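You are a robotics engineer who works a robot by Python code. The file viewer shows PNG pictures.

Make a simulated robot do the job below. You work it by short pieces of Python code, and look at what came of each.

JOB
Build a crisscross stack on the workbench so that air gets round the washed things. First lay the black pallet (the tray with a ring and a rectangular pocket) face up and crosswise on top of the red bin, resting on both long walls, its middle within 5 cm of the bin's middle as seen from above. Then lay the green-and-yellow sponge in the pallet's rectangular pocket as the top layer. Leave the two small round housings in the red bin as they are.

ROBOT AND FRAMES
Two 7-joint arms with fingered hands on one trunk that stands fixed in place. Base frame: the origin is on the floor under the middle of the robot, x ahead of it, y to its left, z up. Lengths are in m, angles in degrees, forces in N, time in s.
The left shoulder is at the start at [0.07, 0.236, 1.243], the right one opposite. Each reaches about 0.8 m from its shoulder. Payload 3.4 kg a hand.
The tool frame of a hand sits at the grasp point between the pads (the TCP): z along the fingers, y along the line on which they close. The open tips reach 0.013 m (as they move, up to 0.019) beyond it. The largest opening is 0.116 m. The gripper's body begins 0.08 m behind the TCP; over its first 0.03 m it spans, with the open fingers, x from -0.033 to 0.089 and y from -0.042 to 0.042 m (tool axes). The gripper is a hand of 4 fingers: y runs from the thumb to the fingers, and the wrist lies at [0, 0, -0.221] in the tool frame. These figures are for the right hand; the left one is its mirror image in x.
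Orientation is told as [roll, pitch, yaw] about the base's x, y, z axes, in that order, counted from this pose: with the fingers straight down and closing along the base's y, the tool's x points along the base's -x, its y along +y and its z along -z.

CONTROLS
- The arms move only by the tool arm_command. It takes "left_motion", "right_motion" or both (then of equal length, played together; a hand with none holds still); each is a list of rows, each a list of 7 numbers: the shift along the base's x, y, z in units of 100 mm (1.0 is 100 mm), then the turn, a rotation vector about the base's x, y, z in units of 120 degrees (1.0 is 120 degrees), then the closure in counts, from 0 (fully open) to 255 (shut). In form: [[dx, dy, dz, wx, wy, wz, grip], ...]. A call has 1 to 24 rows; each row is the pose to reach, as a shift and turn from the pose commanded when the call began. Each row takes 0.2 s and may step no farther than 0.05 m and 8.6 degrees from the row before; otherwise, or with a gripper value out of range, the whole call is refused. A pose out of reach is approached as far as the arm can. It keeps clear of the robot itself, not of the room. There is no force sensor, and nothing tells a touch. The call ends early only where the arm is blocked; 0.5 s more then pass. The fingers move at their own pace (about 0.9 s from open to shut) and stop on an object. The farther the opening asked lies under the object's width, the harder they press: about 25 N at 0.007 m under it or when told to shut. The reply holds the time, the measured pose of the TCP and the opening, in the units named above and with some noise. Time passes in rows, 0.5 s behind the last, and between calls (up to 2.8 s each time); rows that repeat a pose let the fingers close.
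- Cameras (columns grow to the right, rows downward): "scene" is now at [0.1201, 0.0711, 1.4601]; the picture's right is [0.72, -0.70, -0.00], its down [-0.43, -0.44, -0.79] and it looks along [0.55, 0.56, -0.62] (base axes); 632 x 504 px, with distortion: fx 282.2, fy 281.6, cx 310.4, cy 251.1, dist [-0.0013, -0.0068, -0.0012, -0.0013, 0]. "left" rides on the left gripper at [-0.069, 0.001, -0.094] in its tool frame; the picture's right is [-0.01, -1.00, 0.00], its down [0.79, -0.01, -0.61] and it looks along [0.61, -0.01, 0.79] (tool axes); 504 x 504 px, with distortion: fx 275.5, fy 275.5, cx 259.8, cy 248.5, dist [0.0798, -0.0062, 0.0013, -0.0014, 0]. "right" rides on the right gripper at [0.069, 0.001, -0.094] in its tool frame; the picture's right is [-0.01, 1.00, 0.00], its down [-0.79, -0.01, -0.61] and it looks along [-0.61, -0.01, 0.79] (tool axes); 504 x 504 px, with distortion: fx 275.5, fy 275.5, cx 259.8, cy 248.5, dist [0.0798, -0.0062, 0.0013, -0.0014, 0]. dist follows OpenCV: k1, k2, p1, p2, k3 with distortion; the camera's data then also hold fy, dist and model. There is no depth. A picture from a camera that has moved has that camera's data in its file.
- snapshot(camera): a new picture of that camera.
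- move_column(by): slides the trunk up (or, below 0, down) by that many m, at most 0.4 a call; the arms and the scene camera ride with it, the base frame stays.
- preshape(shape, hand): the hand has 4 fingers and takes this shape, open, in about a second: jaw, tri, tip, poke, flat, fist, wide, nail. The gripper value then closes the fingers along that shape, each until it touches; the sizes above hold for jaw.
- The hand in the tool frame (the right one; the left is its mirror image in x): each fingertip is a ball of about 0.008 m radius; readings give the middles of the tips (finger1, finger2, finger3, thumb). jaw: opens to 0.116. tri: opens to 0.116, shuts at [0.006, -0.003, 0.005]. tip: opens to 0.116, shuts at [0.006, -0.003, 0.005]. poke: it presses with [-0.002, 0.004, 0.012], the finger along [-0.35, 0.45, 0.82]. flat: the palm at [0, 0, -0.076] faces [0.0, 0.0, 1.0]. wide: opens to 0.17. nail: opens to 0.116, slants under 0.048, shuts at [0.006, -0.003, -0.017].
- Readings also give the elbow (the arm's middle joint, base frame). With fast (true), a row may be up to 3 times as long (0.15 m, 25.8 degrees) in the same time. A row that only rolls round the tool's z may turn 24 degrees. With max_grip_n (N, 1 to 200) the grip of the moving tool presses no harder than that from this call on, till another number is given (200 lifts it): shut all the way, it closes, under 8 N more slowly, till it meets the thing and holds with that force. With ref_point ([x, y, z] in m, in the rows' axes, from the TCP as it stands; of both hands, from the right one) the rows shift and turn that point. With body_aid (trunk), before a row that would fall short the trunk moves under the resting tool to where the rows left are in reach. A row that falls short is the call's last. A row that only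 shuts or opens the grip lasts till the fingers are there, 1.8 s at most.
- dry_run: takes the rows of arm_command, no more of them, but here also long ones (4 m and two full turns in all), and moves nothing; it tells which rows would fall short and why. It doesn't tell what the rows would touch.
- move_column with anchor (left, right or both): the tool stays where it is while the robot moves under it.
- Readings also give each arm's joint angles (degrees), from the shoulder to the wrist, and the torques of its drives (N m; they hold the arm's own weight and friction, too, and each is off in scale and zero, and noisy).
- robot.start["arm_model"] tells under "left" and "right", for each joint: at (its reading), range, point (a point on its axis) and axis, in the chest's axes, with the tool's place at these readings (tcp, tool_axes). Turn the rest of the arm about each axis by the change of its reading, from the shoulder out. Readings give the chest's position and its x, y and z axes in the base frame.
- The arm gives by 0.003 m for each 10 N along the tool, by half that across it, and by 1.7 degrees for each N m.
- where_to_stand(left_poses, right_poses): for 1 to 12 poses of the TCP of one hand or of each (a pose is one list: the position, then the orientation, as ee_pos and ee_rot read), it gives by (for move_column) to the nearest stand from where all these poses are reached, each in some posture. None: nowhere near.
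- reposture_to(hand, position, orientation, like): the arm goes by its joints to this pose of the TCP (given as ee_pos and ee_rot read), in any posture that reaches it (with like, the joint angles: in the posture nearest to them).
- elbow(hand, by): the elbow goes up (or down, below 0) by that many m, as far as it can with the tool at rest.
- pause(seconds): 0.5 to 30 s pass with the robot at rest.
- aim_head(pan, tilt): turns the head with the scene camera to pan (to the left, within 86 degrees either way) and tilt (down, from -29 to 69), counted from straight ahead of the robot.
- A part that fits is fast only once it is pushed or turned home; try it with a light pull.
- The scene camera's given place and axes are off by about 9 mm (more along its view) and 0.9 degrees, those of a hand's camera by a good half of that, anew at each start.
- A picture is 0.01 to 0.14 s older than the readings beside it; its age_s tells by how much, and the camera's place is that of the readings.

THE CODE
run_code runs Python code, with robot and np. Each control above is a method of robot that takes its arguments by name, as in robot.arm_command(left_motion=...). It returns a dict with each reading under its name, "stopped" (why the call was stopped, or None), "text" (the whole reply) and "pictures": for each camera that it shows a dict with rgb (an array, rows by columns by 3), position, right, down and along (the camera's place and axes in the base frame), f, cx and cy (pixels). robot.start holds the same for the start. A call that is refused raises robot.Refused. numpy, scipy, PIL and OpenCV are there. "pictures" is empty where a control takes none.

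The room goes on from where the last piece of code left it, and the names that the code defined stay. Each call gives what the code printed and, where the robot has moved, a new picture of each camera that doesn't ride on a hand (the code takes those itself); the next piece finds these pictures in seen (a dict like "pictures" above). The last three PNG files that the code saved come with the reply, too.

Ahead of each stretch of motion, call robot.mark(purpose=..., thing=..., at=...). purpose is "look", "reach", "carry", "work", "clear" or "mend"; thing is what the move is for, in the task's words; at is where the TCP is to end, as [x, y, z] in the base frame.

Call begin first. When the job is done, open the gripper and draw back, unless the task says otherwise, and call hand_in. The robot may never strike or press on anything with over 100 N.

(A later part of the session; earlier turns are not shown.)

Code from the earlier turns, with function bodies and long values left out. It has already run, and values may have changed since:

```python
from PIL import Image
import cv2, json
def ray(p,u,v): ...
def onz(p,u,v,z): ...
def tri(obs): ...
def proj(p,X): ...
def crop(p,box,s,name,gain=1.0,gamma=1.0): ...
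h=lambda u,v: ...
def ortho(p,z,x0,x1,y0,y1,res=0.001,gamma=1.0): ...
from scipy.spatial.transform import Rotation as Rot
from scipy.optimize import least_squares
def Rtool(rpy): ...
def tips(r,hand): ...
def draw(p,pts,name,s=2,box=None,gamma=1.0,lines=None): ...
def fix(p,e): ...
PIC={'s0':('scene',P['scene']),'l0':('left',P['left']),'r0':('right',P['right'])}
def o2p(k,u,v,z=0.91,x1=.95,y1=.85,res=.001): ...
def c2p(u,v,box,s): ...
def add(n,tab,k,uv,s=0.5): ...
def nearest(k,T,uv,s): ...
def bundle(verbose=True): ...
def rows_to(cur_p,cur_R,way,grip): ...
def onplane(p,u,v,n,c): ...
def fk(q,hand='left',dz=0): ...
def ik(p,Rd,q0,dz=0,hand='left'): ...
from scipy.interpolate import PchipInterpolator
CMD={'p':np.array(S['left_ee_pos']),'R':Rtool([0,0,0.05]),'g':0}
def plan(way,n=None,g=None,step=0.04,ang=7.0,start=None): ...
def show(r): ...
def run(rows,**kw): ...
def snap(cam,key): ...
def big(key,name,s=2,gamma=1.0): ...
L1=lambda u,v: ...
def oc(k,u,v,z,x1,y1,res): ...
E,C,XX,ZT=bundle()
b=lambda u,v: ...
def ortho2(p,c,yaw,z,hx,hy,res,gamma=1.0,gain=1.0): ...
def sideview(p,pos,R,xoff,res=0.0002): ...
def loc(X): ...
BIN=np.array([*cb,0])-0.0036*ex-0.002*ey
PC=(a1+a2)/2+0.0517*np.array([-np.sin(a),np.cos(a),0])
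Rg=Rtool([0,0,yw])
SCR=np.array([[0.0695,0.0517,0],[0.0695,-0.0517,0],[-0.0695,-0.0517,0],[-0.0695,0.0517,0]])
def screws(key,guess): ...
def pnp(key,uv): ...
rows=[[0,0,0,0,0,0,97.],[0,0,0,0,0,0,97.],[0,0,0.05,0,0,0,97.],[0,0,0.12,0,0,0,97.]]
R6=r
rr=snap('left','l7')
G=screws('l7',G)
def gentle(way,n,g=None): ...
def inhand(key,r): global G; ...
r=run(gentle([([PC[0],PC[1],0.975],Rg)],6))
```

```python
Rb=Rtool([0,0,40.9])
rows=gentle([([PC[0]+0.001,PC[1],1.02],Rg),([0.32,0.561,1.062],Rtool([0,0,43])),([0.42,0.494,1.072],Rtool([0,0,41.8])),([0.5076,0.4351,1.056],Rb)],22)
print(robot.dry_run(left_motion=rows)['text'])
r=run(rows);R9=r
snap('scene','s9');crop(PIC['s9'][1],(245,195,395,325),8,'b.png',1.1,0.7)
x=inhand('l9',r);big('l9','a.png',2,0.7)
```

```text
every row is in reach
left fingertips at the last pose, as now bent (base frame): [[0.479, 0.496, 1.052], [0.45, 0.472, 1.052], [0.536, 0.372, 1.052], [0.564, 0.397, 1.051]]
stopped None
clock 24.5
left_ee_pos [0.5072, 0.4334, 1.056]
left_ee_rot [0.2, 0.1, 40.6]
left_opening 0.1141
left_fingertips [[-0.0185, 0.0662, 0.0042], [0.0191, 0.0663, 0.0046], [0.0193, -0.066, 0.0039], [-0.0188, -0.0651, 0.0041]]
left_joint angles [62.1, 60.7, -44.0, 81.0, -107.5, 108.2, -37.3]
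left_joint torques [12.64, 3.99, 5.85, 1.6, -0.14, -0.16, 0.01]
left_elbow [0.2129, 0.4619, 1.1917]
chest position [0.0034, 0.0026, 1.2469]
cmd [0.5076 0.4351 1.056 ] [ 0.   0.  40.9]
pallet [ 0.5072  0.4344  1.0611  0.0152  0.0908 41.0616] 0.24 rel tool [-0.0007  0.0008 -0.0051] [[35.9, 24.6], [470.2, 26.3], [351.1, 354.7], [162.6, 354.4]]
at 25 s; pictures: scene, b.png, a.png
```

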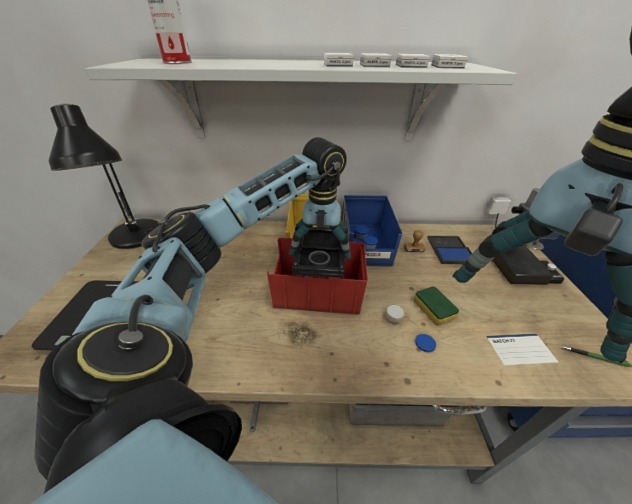

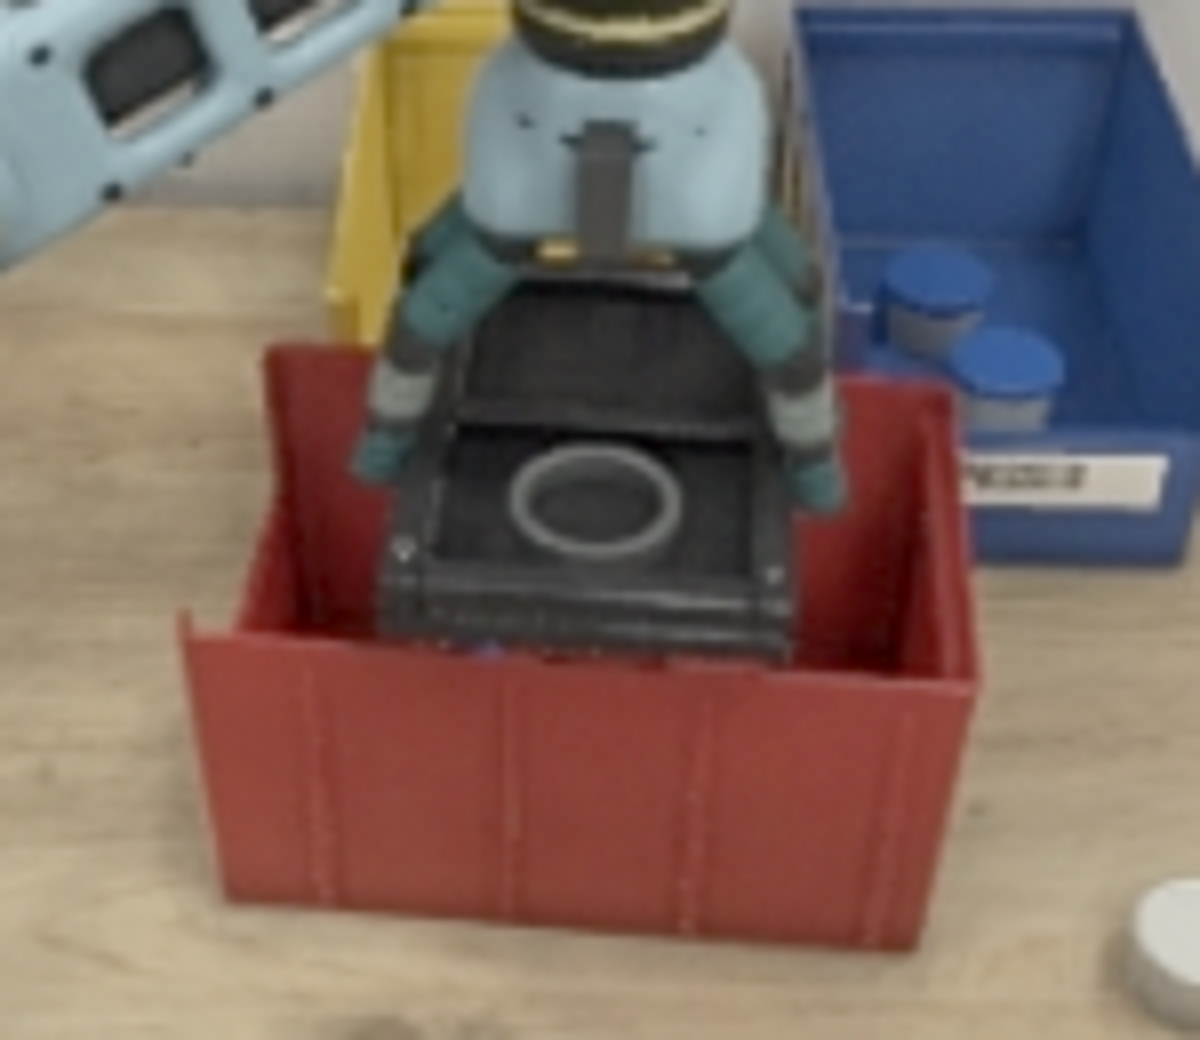

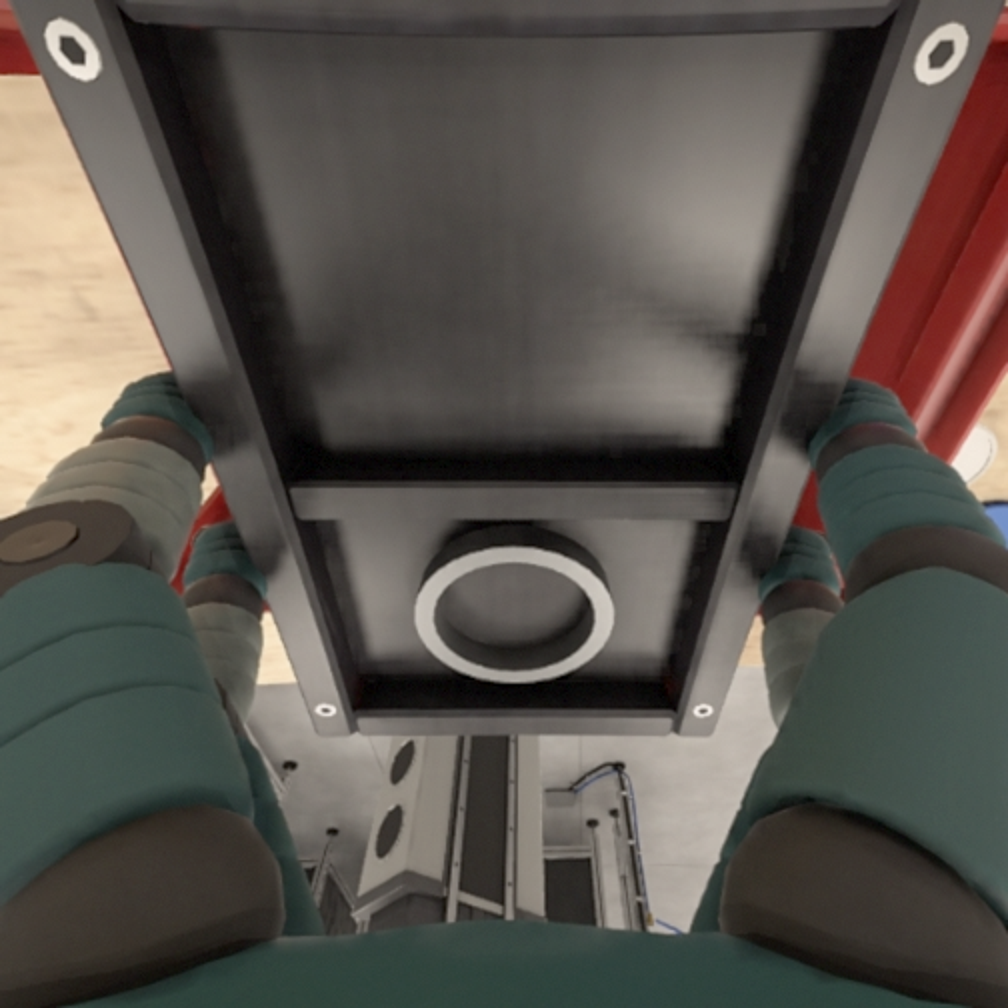

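```python
def rect(c,yaw,hx,hy,z):
    a=np.radians(yaw);e1=np.array([np.cos(a),np.sin(a),0]);e2=np.array([-np.sin(a),np.cos(a),0]);c=np.array([c[0],c[1],z])
    return [c+sx*hx*e1+sy*hy*e2 for sx,sy in [(1,1),(1,-1),(-1,-1),(-1,1),(1,1)]]
L=[rect(BIN,40.9,0.0745,0.115,1.024),rect(x,x[5],0.0833,0.057,x[2]),rect(x,x[5],0.0833,0.057,x[2]-0.0245)[2:4]]
draw(C['s9'],None,'b.png',8,(245,195,395,325),0.7,L)
draw(C['l9'],None,'a.png',2,None,0.7,L[:1])
print(loc(x[:3]),loc(BIN))
```

```text
[-0.0044 -0.0022  1.0611] [-0.0036 -0.002   0.    ]
at 25 s; pictures: b.png, a.png
```

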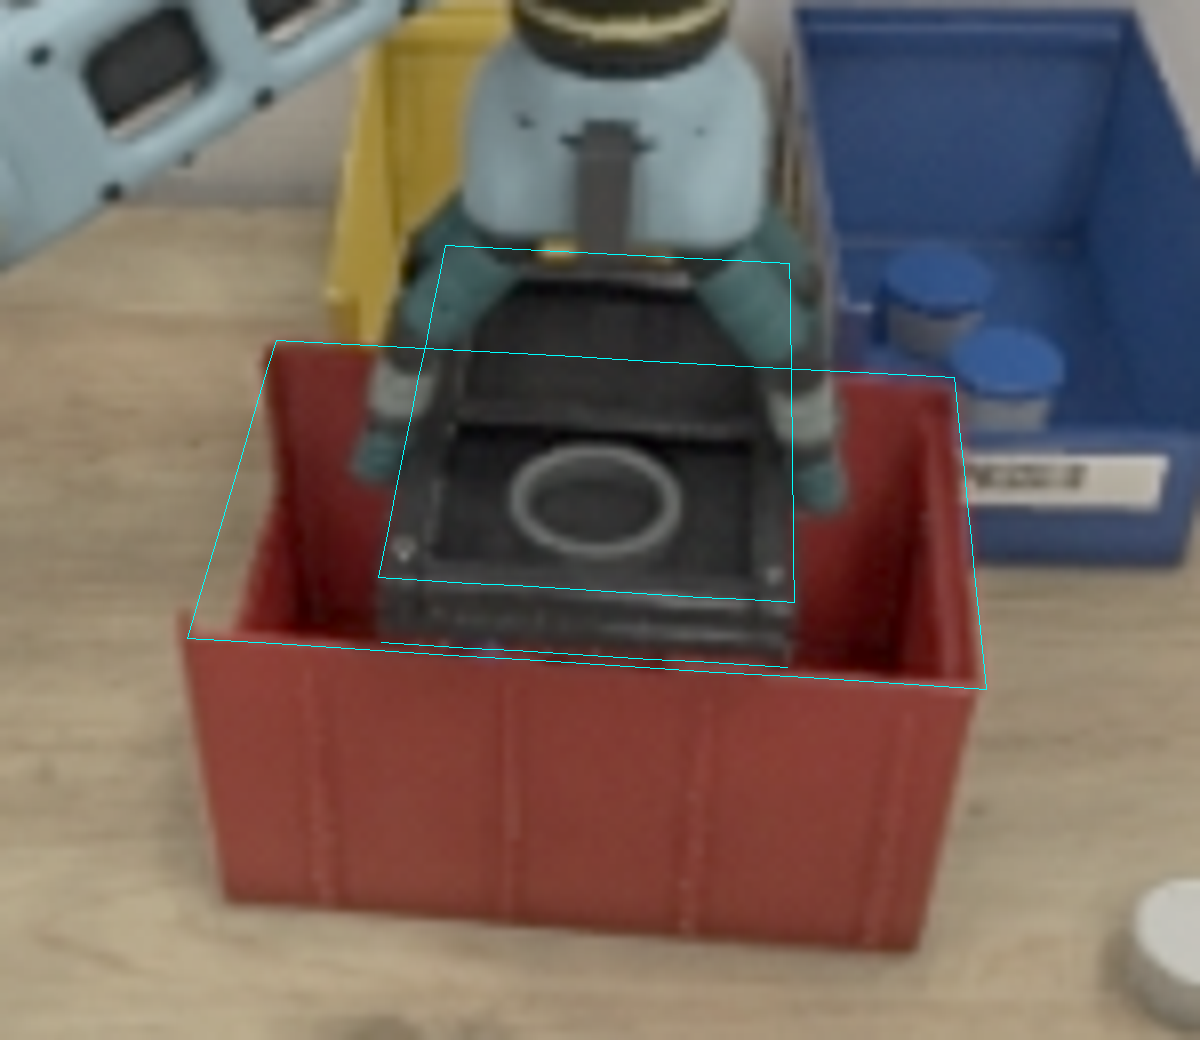

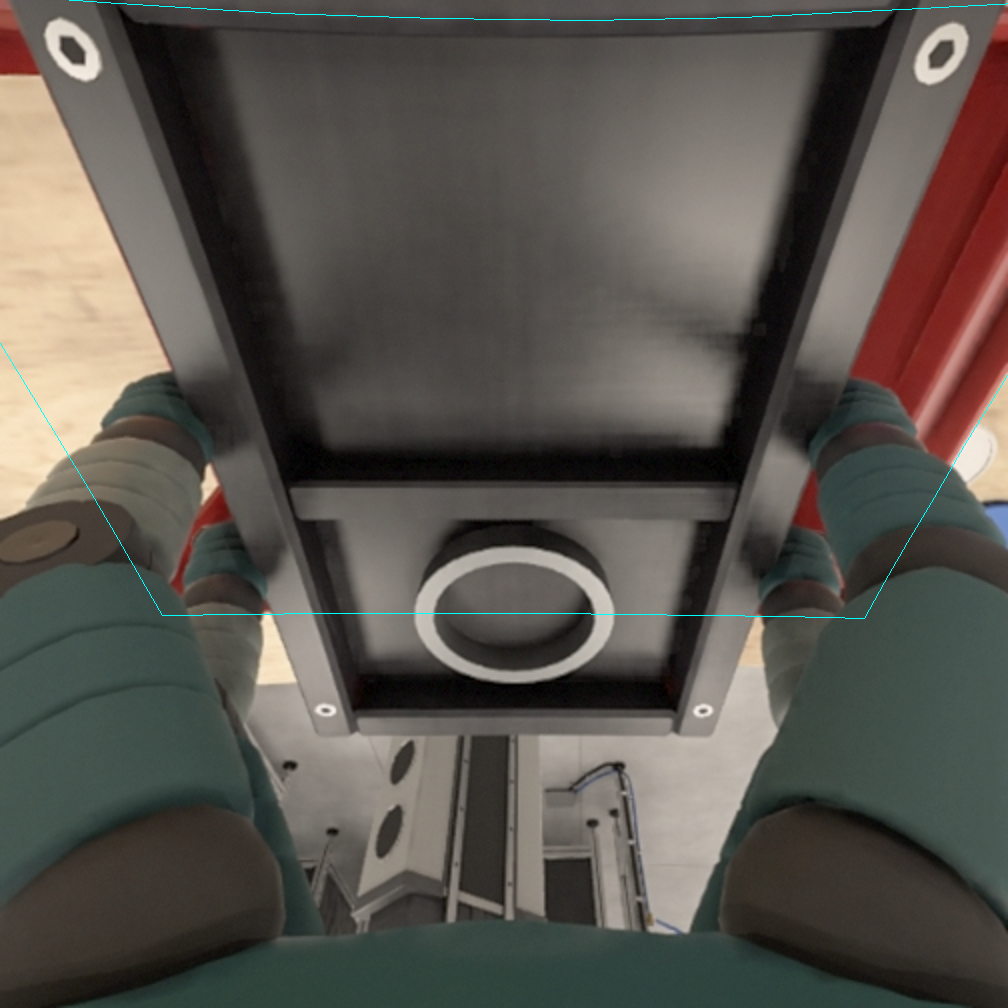

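```python
robot.mark(purpose='carry',thing='black pallet',at=[0.508,0.4356,1.041])
r=run(gentle([([0.508,0.4356,1.041],Rb)],4));R10=r
x=inhand('l10',r);snap('scene','s10')
L=[rect(BIN,40.9,0.0745,0.115,1.024)]
draw(C['s10'],None,'b.png',8,(245,195,395,325),0.7,L)
```

```text
stopped None
clock 25.7
left_ee_pos [0.5071, 0.4345, 1.044]
left_ee_rot [0.1, 0.0, 40.7]
left_opening 0.1141
left_fingertips [[-0.0185, 0.0662, 0.0042], [0.0191, 0.0663, 0.0046], [0.0193, -0.066, 0.0039], [-0.0188, -0.0651, 0.0041]]
left_joint angles [60.5, 61.0, -44.3, 80.9, -107.6, 106.1, -37.6]
left_joint torques [9.92, 3.04, 4.16, 1.39, 0.19, 0.11, 0.0]
left_elbow [0.2116, 0.4644, 1.1914]
chest position [0.0034, 0.0017, 1.2467]
cmd [0.508  0.4356 1.041 ] [ 0.   0.  40.9]
pallet [ 0.5074  0.4351  1.0502 -0.1632  0.0124 40.9999] 0.41 rel tool [-0.0006  0.0003 -0.0062] [[34.6, 24.0], [471.0, 25.8], [350.9, 355.4], [162.3, 354.8]]
at 26 s; pictures: scene, b.png
```

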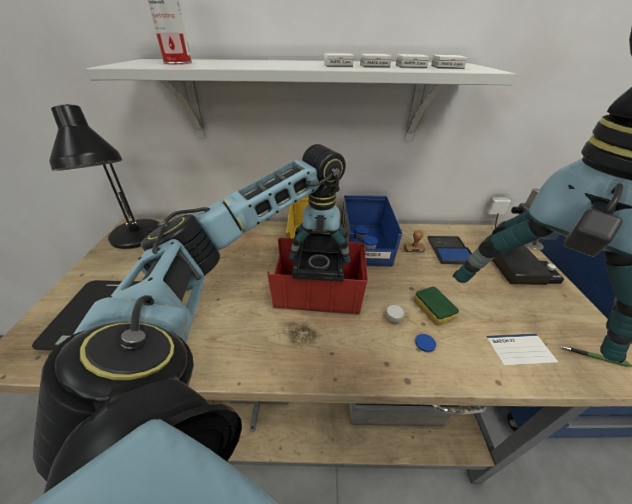

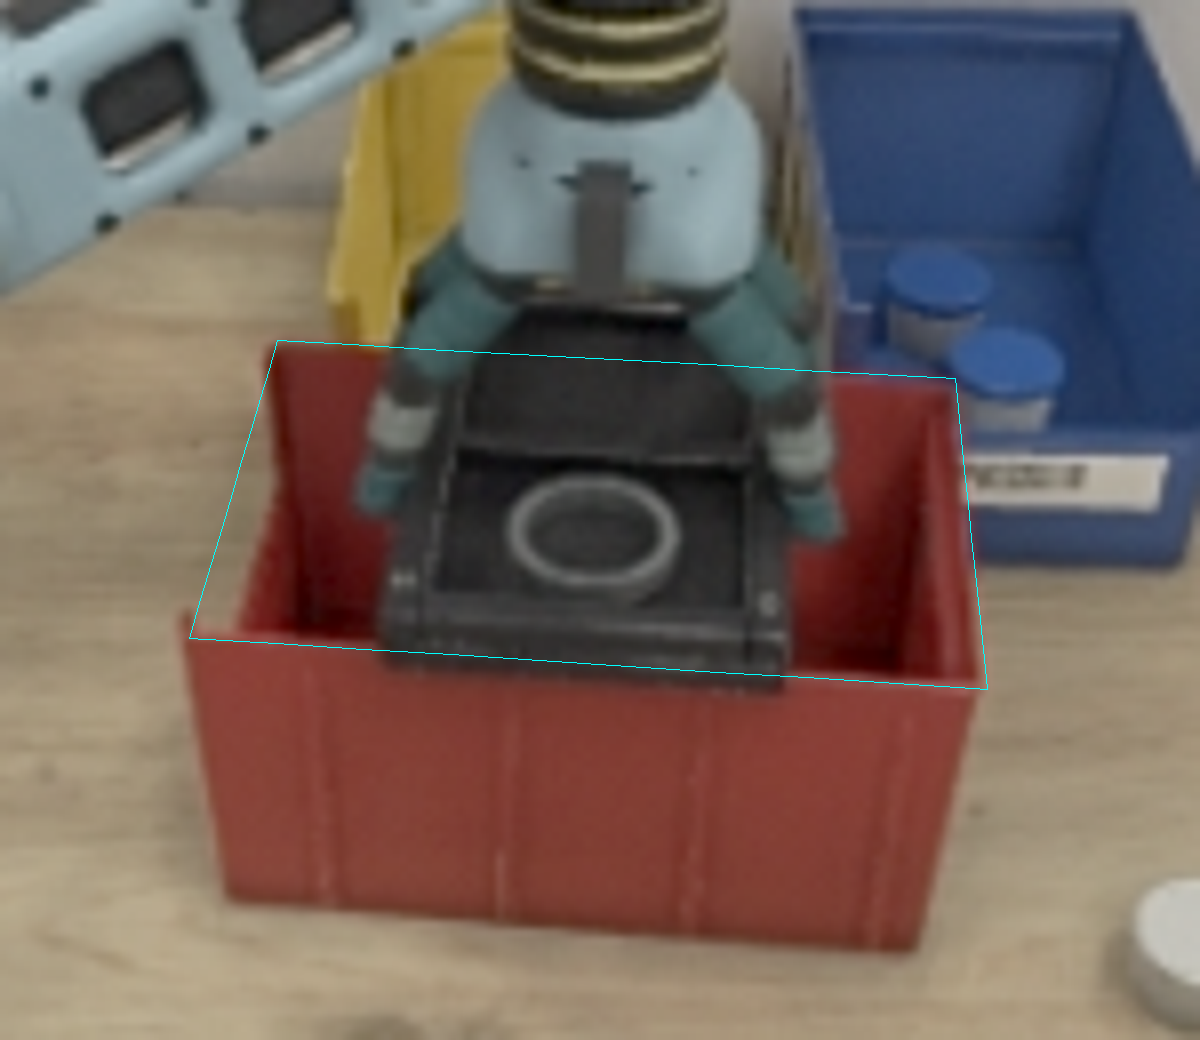

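```python
PAL=x.copy()
r0=C['r0'];s1=C['s1']
Image.fromarray(np.hstack([ortho2(C[k],(0.681,0.182),-22,0.928,0.06,0.07,0.0002,0.8) for k in ['s1','r0','r3']])).save('a.png')
for t in [11,13,15]:
    Rs=Rtool([0,-t,-22])
    way=[([0.508,0.4356,1.09],Rb),([0.56,0.34,1.125],Rtool([0,-t*.5,15])),([0.648,0.196,1.115],Rs)]
    rows=plan(way);print(t,len(rows),robot.dry_run(left_motion=rows)['text'])
q=np.array(R10['left_joint angles'])
for p,R_,dz in [([0.648,0.196,1.115],Rtool([0,-13,-22]),0.003),([0.681,0.182,0.925],Rtool([0,-13,-22]),-0.097),([0.66,0.19,1.0],Rtool([0,-13,-22]),-0.097),([0.61,0.28,1.09],Rtool([0,-13,0]),-0.097),([0.56,0.41,1.11],Rtool([0,-13,30]),-0.097),([0.537,0.461,1.095],Rtool([0,-13,41]),-0.097)]:
    q,e,er=ik(np.array(p),R_,q,dz);print(p,q.round(0),round(e,1),round(er,1),fk(q,'left',dz)[2][3])
```

```text
11 14 every row is in reach
left fingertips at the last pose, as now bent (base frame): [[0.691, 0.249, 1.115], [0.656, 0.263, 1.108], [0.606, 0.14, 1.108], [0.642, 0.127, 1.114]]
13 15 every row is in reach
left fingertips at the last pose, as now bent (base frame): [[0.691, 0.249, 1.116], [0.656, 0.263, 1.107], [0.607, 0.14, 1.107], [0.642, 0.127, 1.115]]
15 15 every row is in reach
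left fingertips at the last pose, as now bent (base frame): [[0.69, 0.249, 1.116], [0.656, 0.263, 1.107], [0.607, 0.14, 1.107], [0.642, 0.127, 1.115]]
[0.648, 0.196, 1.115] [  83.   22.  -57.   55. -115.   98.  -86.] 0.0 0.0 [0.3324 0.3182 1.2328]
[0.681, 0.182, 0.925] [  80.   13.  -60.   37. -118.   85.  -93.] 0.0 0.0 [0.3405 0.2746 1.1124]
[0.66, 0.19, 1.0] [  84.   19.  -58.   49. -116.   95.  -88.] 0.0 0.0 [0.3365 0.3039 1.1325]
[0.61, 0.28, 1.09] [  88.   34.  -52.   65. -115.  110.  -67.] 0.0 0.0 [0.311  0.3688 1.1543]
[0.56, 0.41, 1.11] [  90.   50.  -55.   71. -113.  114.  -48.] 0.0 0.0 [0.2626 0.4318 1.1642]
[0.537, 0.461, 1.095] [  87.   57.  -54.   73. -114.  113.  -43.] 0.0 0.0 [0.2379 0.4538 1.1562]
at 26 s; pictures: scene
```

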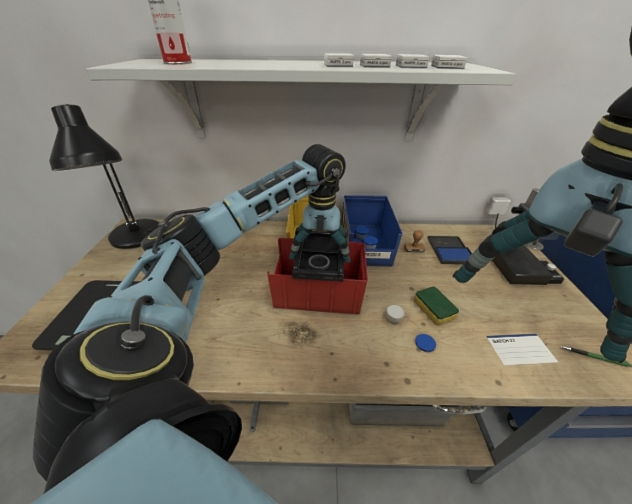

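```python
for t in [11,12,13,14,15,16,18]:
    Rs=Rtool([0,-t,-22])
    way=[([0.508,0.4356,1.09],Rb),([0.56,0.34,1.115],Rtool([0,-t*.5,15])),([0.66,0.19,1.02],Rs),([0.679,0.183,0.925],Rs)]
    rows=plan(way);print(t,len(rows),robot.dry_run(left_motion=rows)['text'].split('\n')[0])
    print('   ',ik(np.array([0.679,0.183,0.925]),Rs,np.array([80,13,-60,37,-118,85,-93.]),0.003))
Image.fromarray(np.hstack([ortho2(C[k],(0.681,0.182),-22,0.928,0.06,0.06,0.0002,0.8) for k in ['s1','r0']])).save('sp.png')
```

```text
11 18 every row is in reach
    (array([  76.7195,    1.6302,  -61.388 ,   11.4412, -117.3891,   71.6082,
       -104.1169]), np.float64(0.20118053415799336), np.float64(0.02906446648354346))
12 18 every row is in reach
    (array([  73.5845,    7.1951,  -61.1184,   23.2539, -118.7506,   73.1663,
        -99.1275]), np.float64(0.00034719449185387544), np.float64(4.4778898070606126e-05))
13 18 every row is in reach
    (array([  72.1385,    9.7832,  -61.1876,   28.5392, -118.987 ,   73.1891,
        -96.9755]), np.float64(0.00014805642543284575), np.float64(1.5859558214690907e-05))
14 18 every row is in reach
    (array([  70.999 ,   11.7615,  -61.162 ,   32.5139, -119.1974,   72.919 ,
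        -95.3936]), np.float64(6.565484556075168e-05), np.float64(3.777797421685855e-06))
15 18 every row is in reach
    (array([  70.0065,   13.43  ,  -61.0897,   35.8246, -119.4082,   72.4977,
        -94.0976]), np.float64(2.4538090694041203e-05), np.float64(4.0969803458935224e-06))
16 18 every row is in reach
    (array([  69.1024,   14.9008,  -60.9883,   38.7125, -119.6276,   71.9782,
        -92.9823]), np.float64(2.9305899216544607e-05), np.float64(8.946286722946433e-06))
18 18 every row is in reach
    (array([  67.4538,   17.4519,  -60.7293,   43.6549, -120.1028,   70.7408,
        -91.1025]), np.float64(6.756096848920791e-05), np.float64(1.5601472724171624e-05))
at 26 s; pictures: scene, sp.png
```

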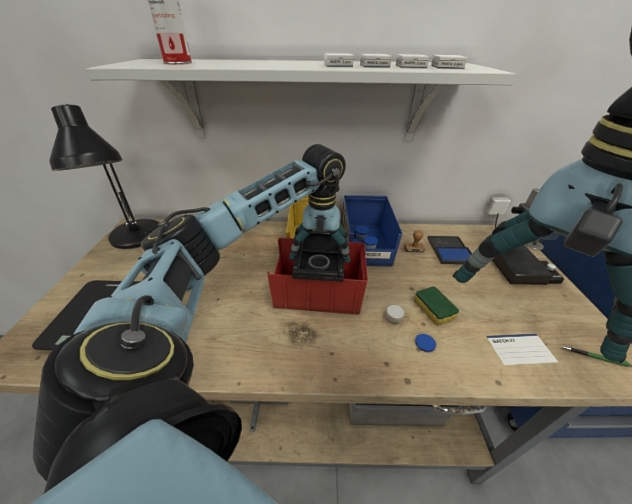

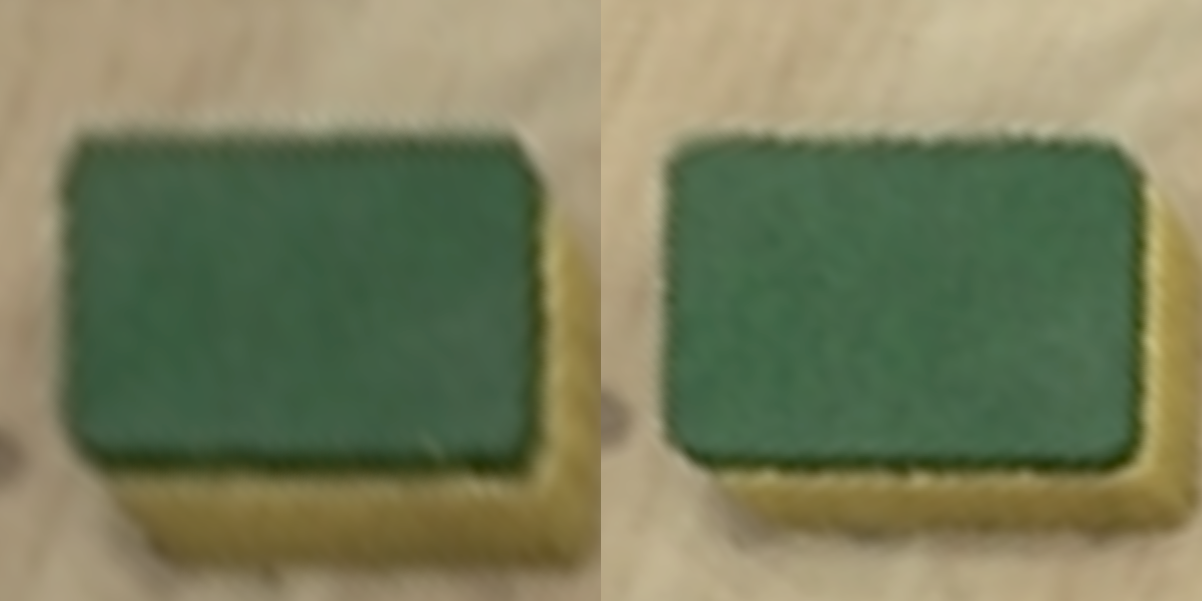

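```python
robot.mark(purpose='clear',thing='black pallet',at=[0.508,0.4356,1.09])
rows=[[0,0,0,0,0,0,50.],[0,0,0.08,0,0,0,50.],[0,0,0.25,0,0,0,50.],[0,0,0.49,0,0,0,50.]]
r=run(rows);R11=r
snap('left','l11')
robot.mark(purpose='reach',thing='green-and-yellow sponge',at=[0.679,0.183,0.925])
Rs=Rtool([0,-13,-22])
rows=plan([([0.565,0.335,1.11],Rtool([0,-7,14])),([0.64,0.22,1.07],Rtool([0,-12,-15])),([0.668,0.187,1.0],Rs)],g=80)
print(len(rows),robot.dry_run(left_motion=rows)['text'])
r=run(rows);R12=r
snap('left','l12');snap('scene','s12');big('l11','a.png',2,0.7);big('l12','b.png',2,1.0);crop(PIC['s12'][1],(245,195,485,345),5,'c.png',1.1,0.7)
```

```text
stopped None
clock 27.9
left_ee_pos [0.5074, 0.436, 1.0904]
left_ee_rot [0.2, 0.1, 40.7]
left_opening 0.1372
left_fingertips [[-0.0192, 0.0774, -0.0019], [0.0178, 0.0761, -0.0012], [0.019, -0.0756, -0.0016], [-0.0203, -0.0768, -0.0022]]
left_joint angles [70.5, 60.7, -48.4, 78.9, -105.1, 111.7, -37.5]
left_joint torques [10.47, 3.34, 5.0, 1.62, -0.06, -0.15, 0.05]
left_elbow [0.2187, 0.4654, 1.2089]
chest position [0.0041, 0.0028, 1.2413]
cmd [0.508  0.4356 1.09  ] [ 0.   0.  40.9]
14 every row is in reach
left fingertips at the last pose, as now bent (base frame): [[0.713, 0.251, 1.007], [0.679, 0.263, 0.997], [0.622, 0.123, 0.997], [0.656, 0.108, 1.007]]
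stopped None
clock 31.3
left_ee_pos [0.6703, 0.1865, 0.9992]
left_ee_rot [-0.3, -13.0, -22.1]
left_opening 0.1161
left_fingertips [[-0.0189, 0.0658, 0.0049], [0.0185, 0.066, 0.0044], [0.0191, -0.0667, 0.0032], [-0.019, -0.0664, 0.0046]]
left_joint angles [77.7, 19.6, -65.7, 47.4, -112.6, 83.2, -88.0]
left_joint torques [15.14, 0.34, 4.02, 2.04, 0.02, -0.4, 0.02]
left_elbow [0.3321, 0.3047, 1.1934]
chest position [0.0048, 0.0, 1.2404]
cmd [0.668 0.187 1.   ] [ -0. -13. -22.]
at 31 s; pictures: scene, a.png, b.png, c.png
```

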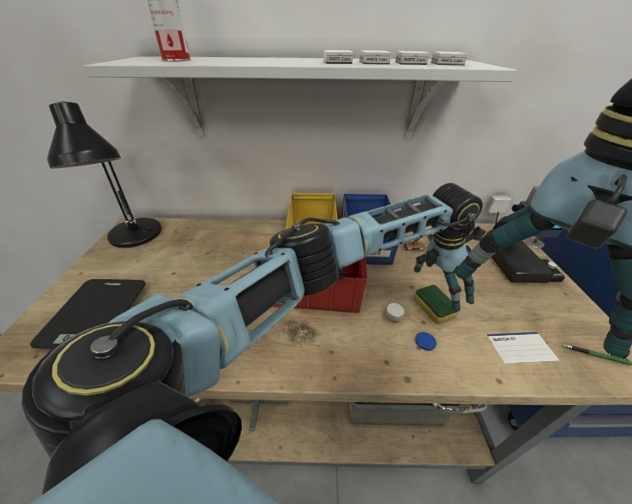

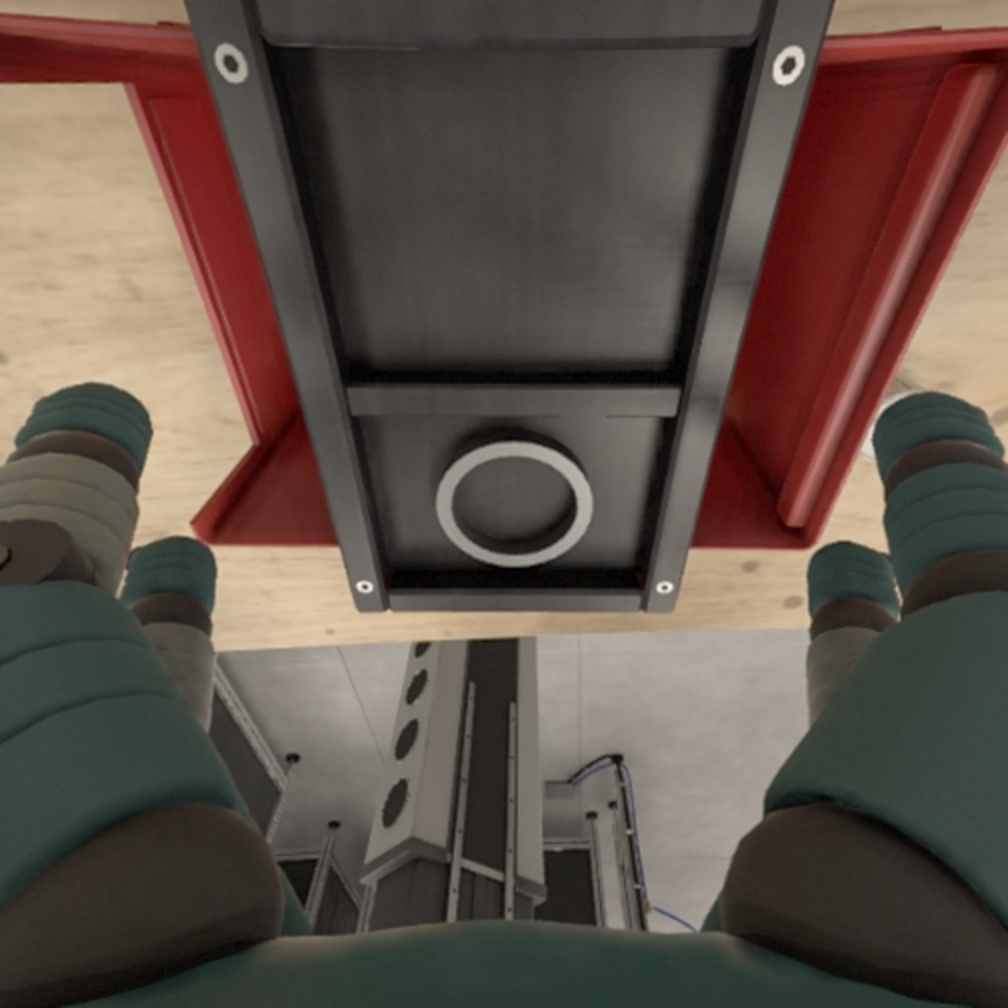

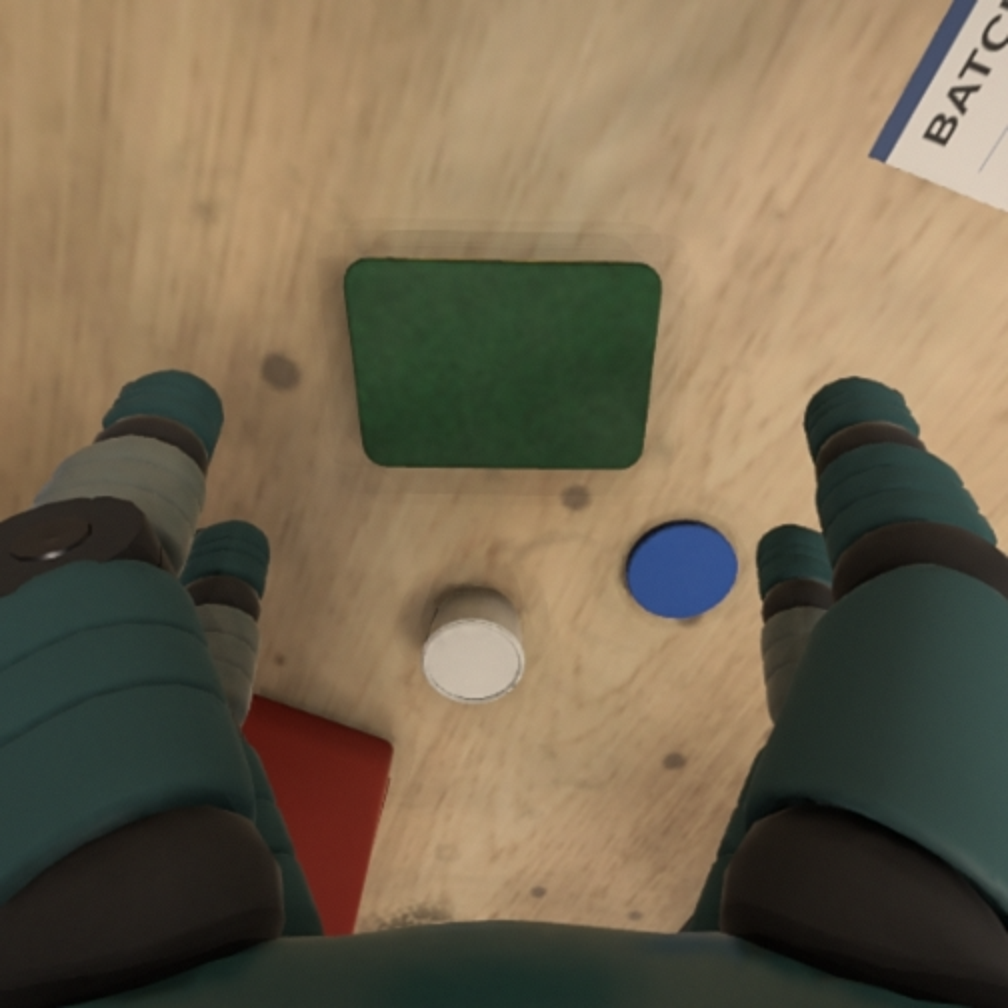

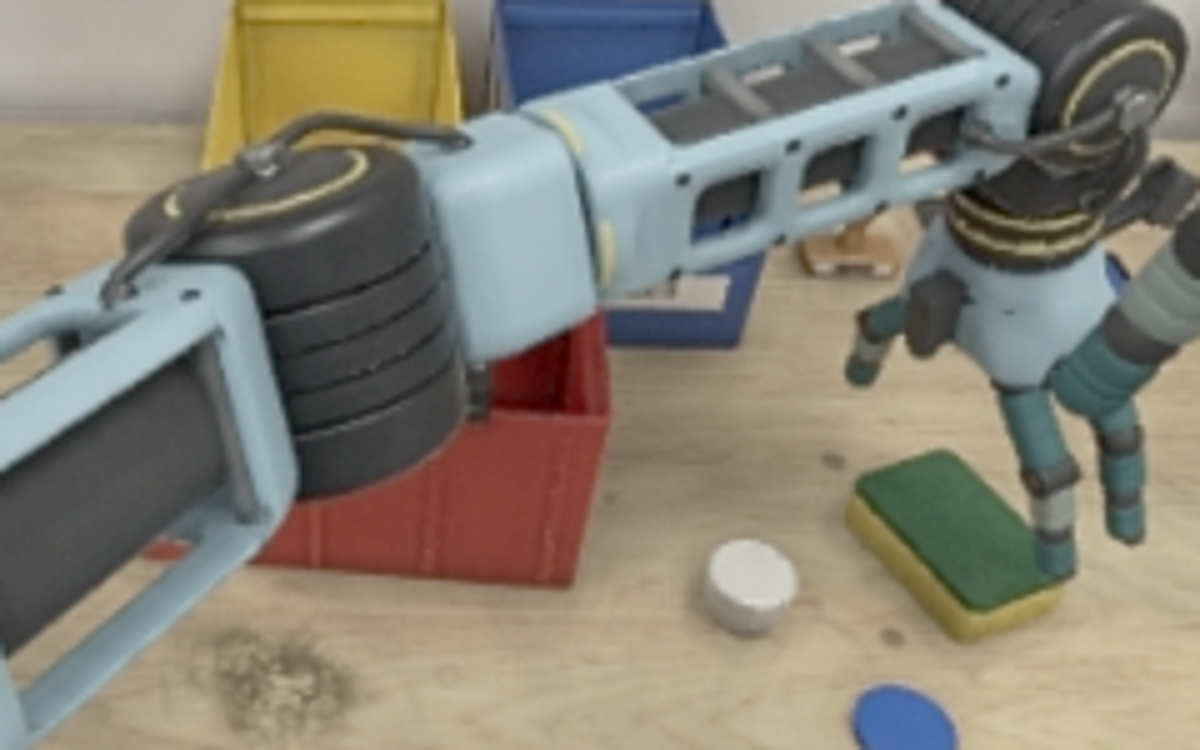

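```python
G11=screws('l11',[h(231,62),h(788,65),h(664,588),h(364,586)]);print('pallet',pnp('l11',G11))
for n,uv in [('k7',(281,371)),('k6',(575,497)),('k2',(674,761)),('c1',(869,156)),('k4',(538,891)),('k5',(634,915))]:
    add(n,1,'l12',h(*uv),0.5)
add('k10',1,'l2',h(418,846),0.7)
for n,uv in [('sc1',(695,715)),('sc2',(320,715)),('sc3',(922,72))]: add(n,0,'l2',h(*uv),0.4)
Cold=dict(C);Eold=E
E,C,XX,ZT=bundle(False);print(ZT,E,{n:XX[n] for n in ['k7','k6','c1','sc1','sc2','sc3']})
print('pallet',pnp('l11',G11))
for z in [0.926,0.930]:
    Image.fromarray(np.hstack([ortho2(C[k],(0.681,0.182),-22,z,0.05,0.06,0.0002,0.8) for k in ['l12','r0','s1']])).save(f'sp{int(z*1000)}.png')
```

```text
pallet (array([ 0.5083,  0.4365,  1.0493,  0.0706,  0.0097, 40.9582]), np.float64(0.25693294914742637))
0.900452974945905 {'scene': array([-0.0007,  0.0001, -0.0185, -0.0037,  0.0006, -0.0095]), 'left': array([ 0.0016, -0.0012, -0.0013,  0.0101, -0.0007, -0.0007]), 'right': array([-0.0012,  0.0003, -0.003 , -0.0038,  0.0141, -0.0031])} {'k7': array([0.7068, 0.2629, 0.9004]), 'k6': array([0.6187, 0.1788, 0.9004]), 'c1': array([0.6953, 0.0552, 0.9002]), 'sc1': array([0.2205, 0.5189, 0.9253]), 'sc2': array([0.1734, 0.6108, 0.9251]), 'sc3': array([0.3446, 0.5822, 0.9253])}
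pallet (array([ 0.5089,  0.4369,  1.0501,  0.0884, -0.1307, 41.1014]), np.float64(0.25693310785101175))
at 31 s; pictures: sp926.png, sp930.png
```

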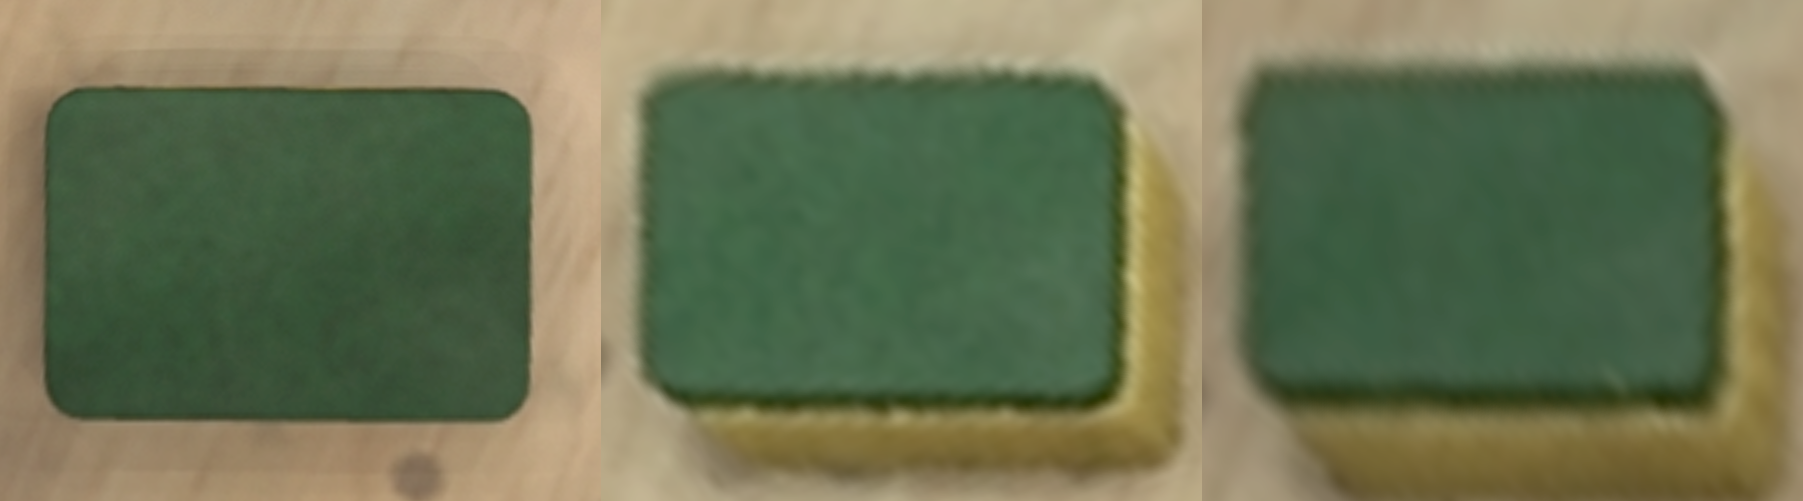

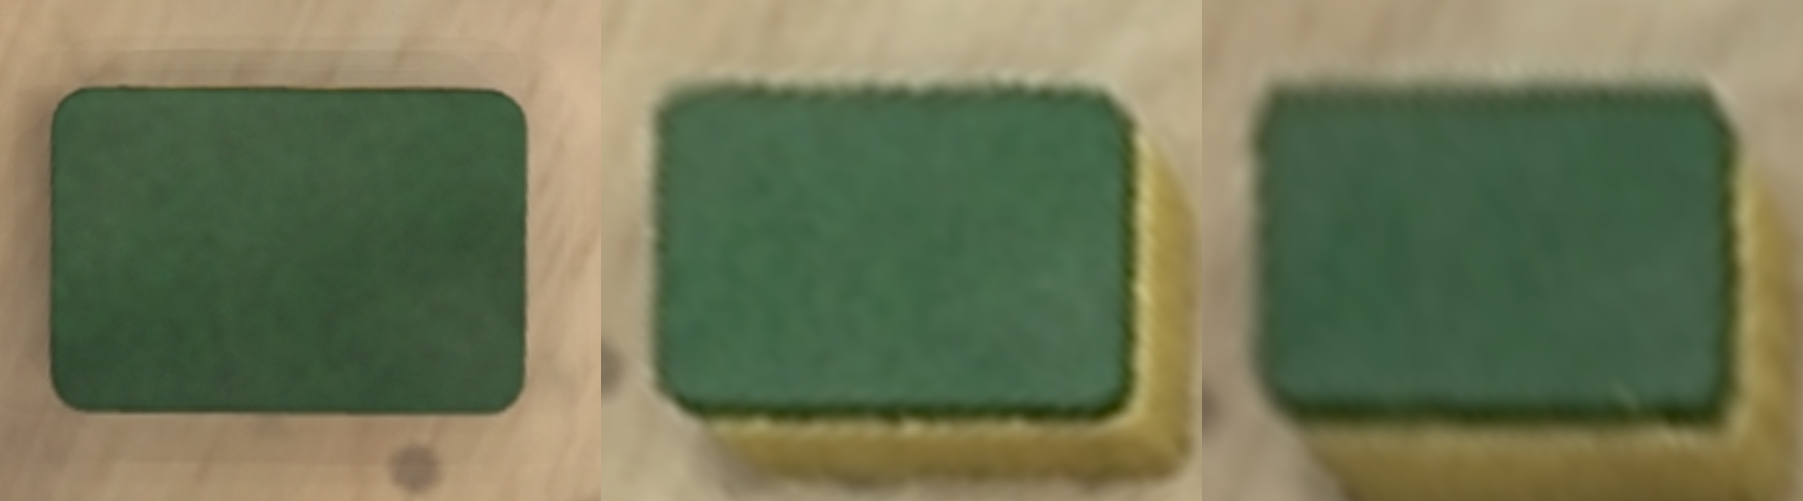

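```python
robot.mark(purpose='reach',thing='green-and-yellow sponge',at=[0.679,0.185,0.932])
Rs=Rtool([0,-12.5,-22.2])
rows=plan([([0.676,0.186,0.96],Rs),([0.679,0.185,0.932],Rs)],g=84,step=0.025)
rows.append(rows[-1][:6]+[130.])
print(len(rows),robot.dry_run(left_motion=rows)['text'])
r=run(rows,max_grip_n=12);R13=r
snap('left','l13');snap('scene','s13');snap('right','r13');big('l13','a.png',2,1.0);crop(PIC['s13'][1],(395,245,485,335),10,'b.png',1.1,0.8);crop(PIC['r13'][1],(270,195,390,315),8,'c.png',1.1,0.8)
```

```text
6 every row is in reach
left fingertips at the last pose, as now bent (base frame): [[0.722, 0.238, 0.932], [0.687, 0.252, 0.924], [0.637, 0.129, 0.924], [0.672, 0.115, 0.932]]
stopped None
clock 34.1
left_ee_pos [0.6797, 0.1844, 0.9339]
left_ee_rot [0.0, -12.6, -21.9]
left_opening 0.0562
left_fingertips [[-0.0186, 0.0357, 0.0046], [0.0194, 0.0371, 0.0048], [0.0192, -0.0367, 0.0049], [-0.019, -0.0366, 0.0039]]
left_joint angles [74.5, 12.4, -67.5, 32.5, -113.1, 74.4, -94.5]
left_joint torques [13.73, -0.97, 2.26, 1.51, 0.07, -0.23, 0.04]
left_elbow [0.3381, 0.2701, 1.1786]
chest position [0.0035, 0.0008, 1.2403]
cmd [0.679 0.185 0.932] [  0.  -12.5 -22.2]
at 34 s; pictures: scene, a.png, b.png, c.png
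```

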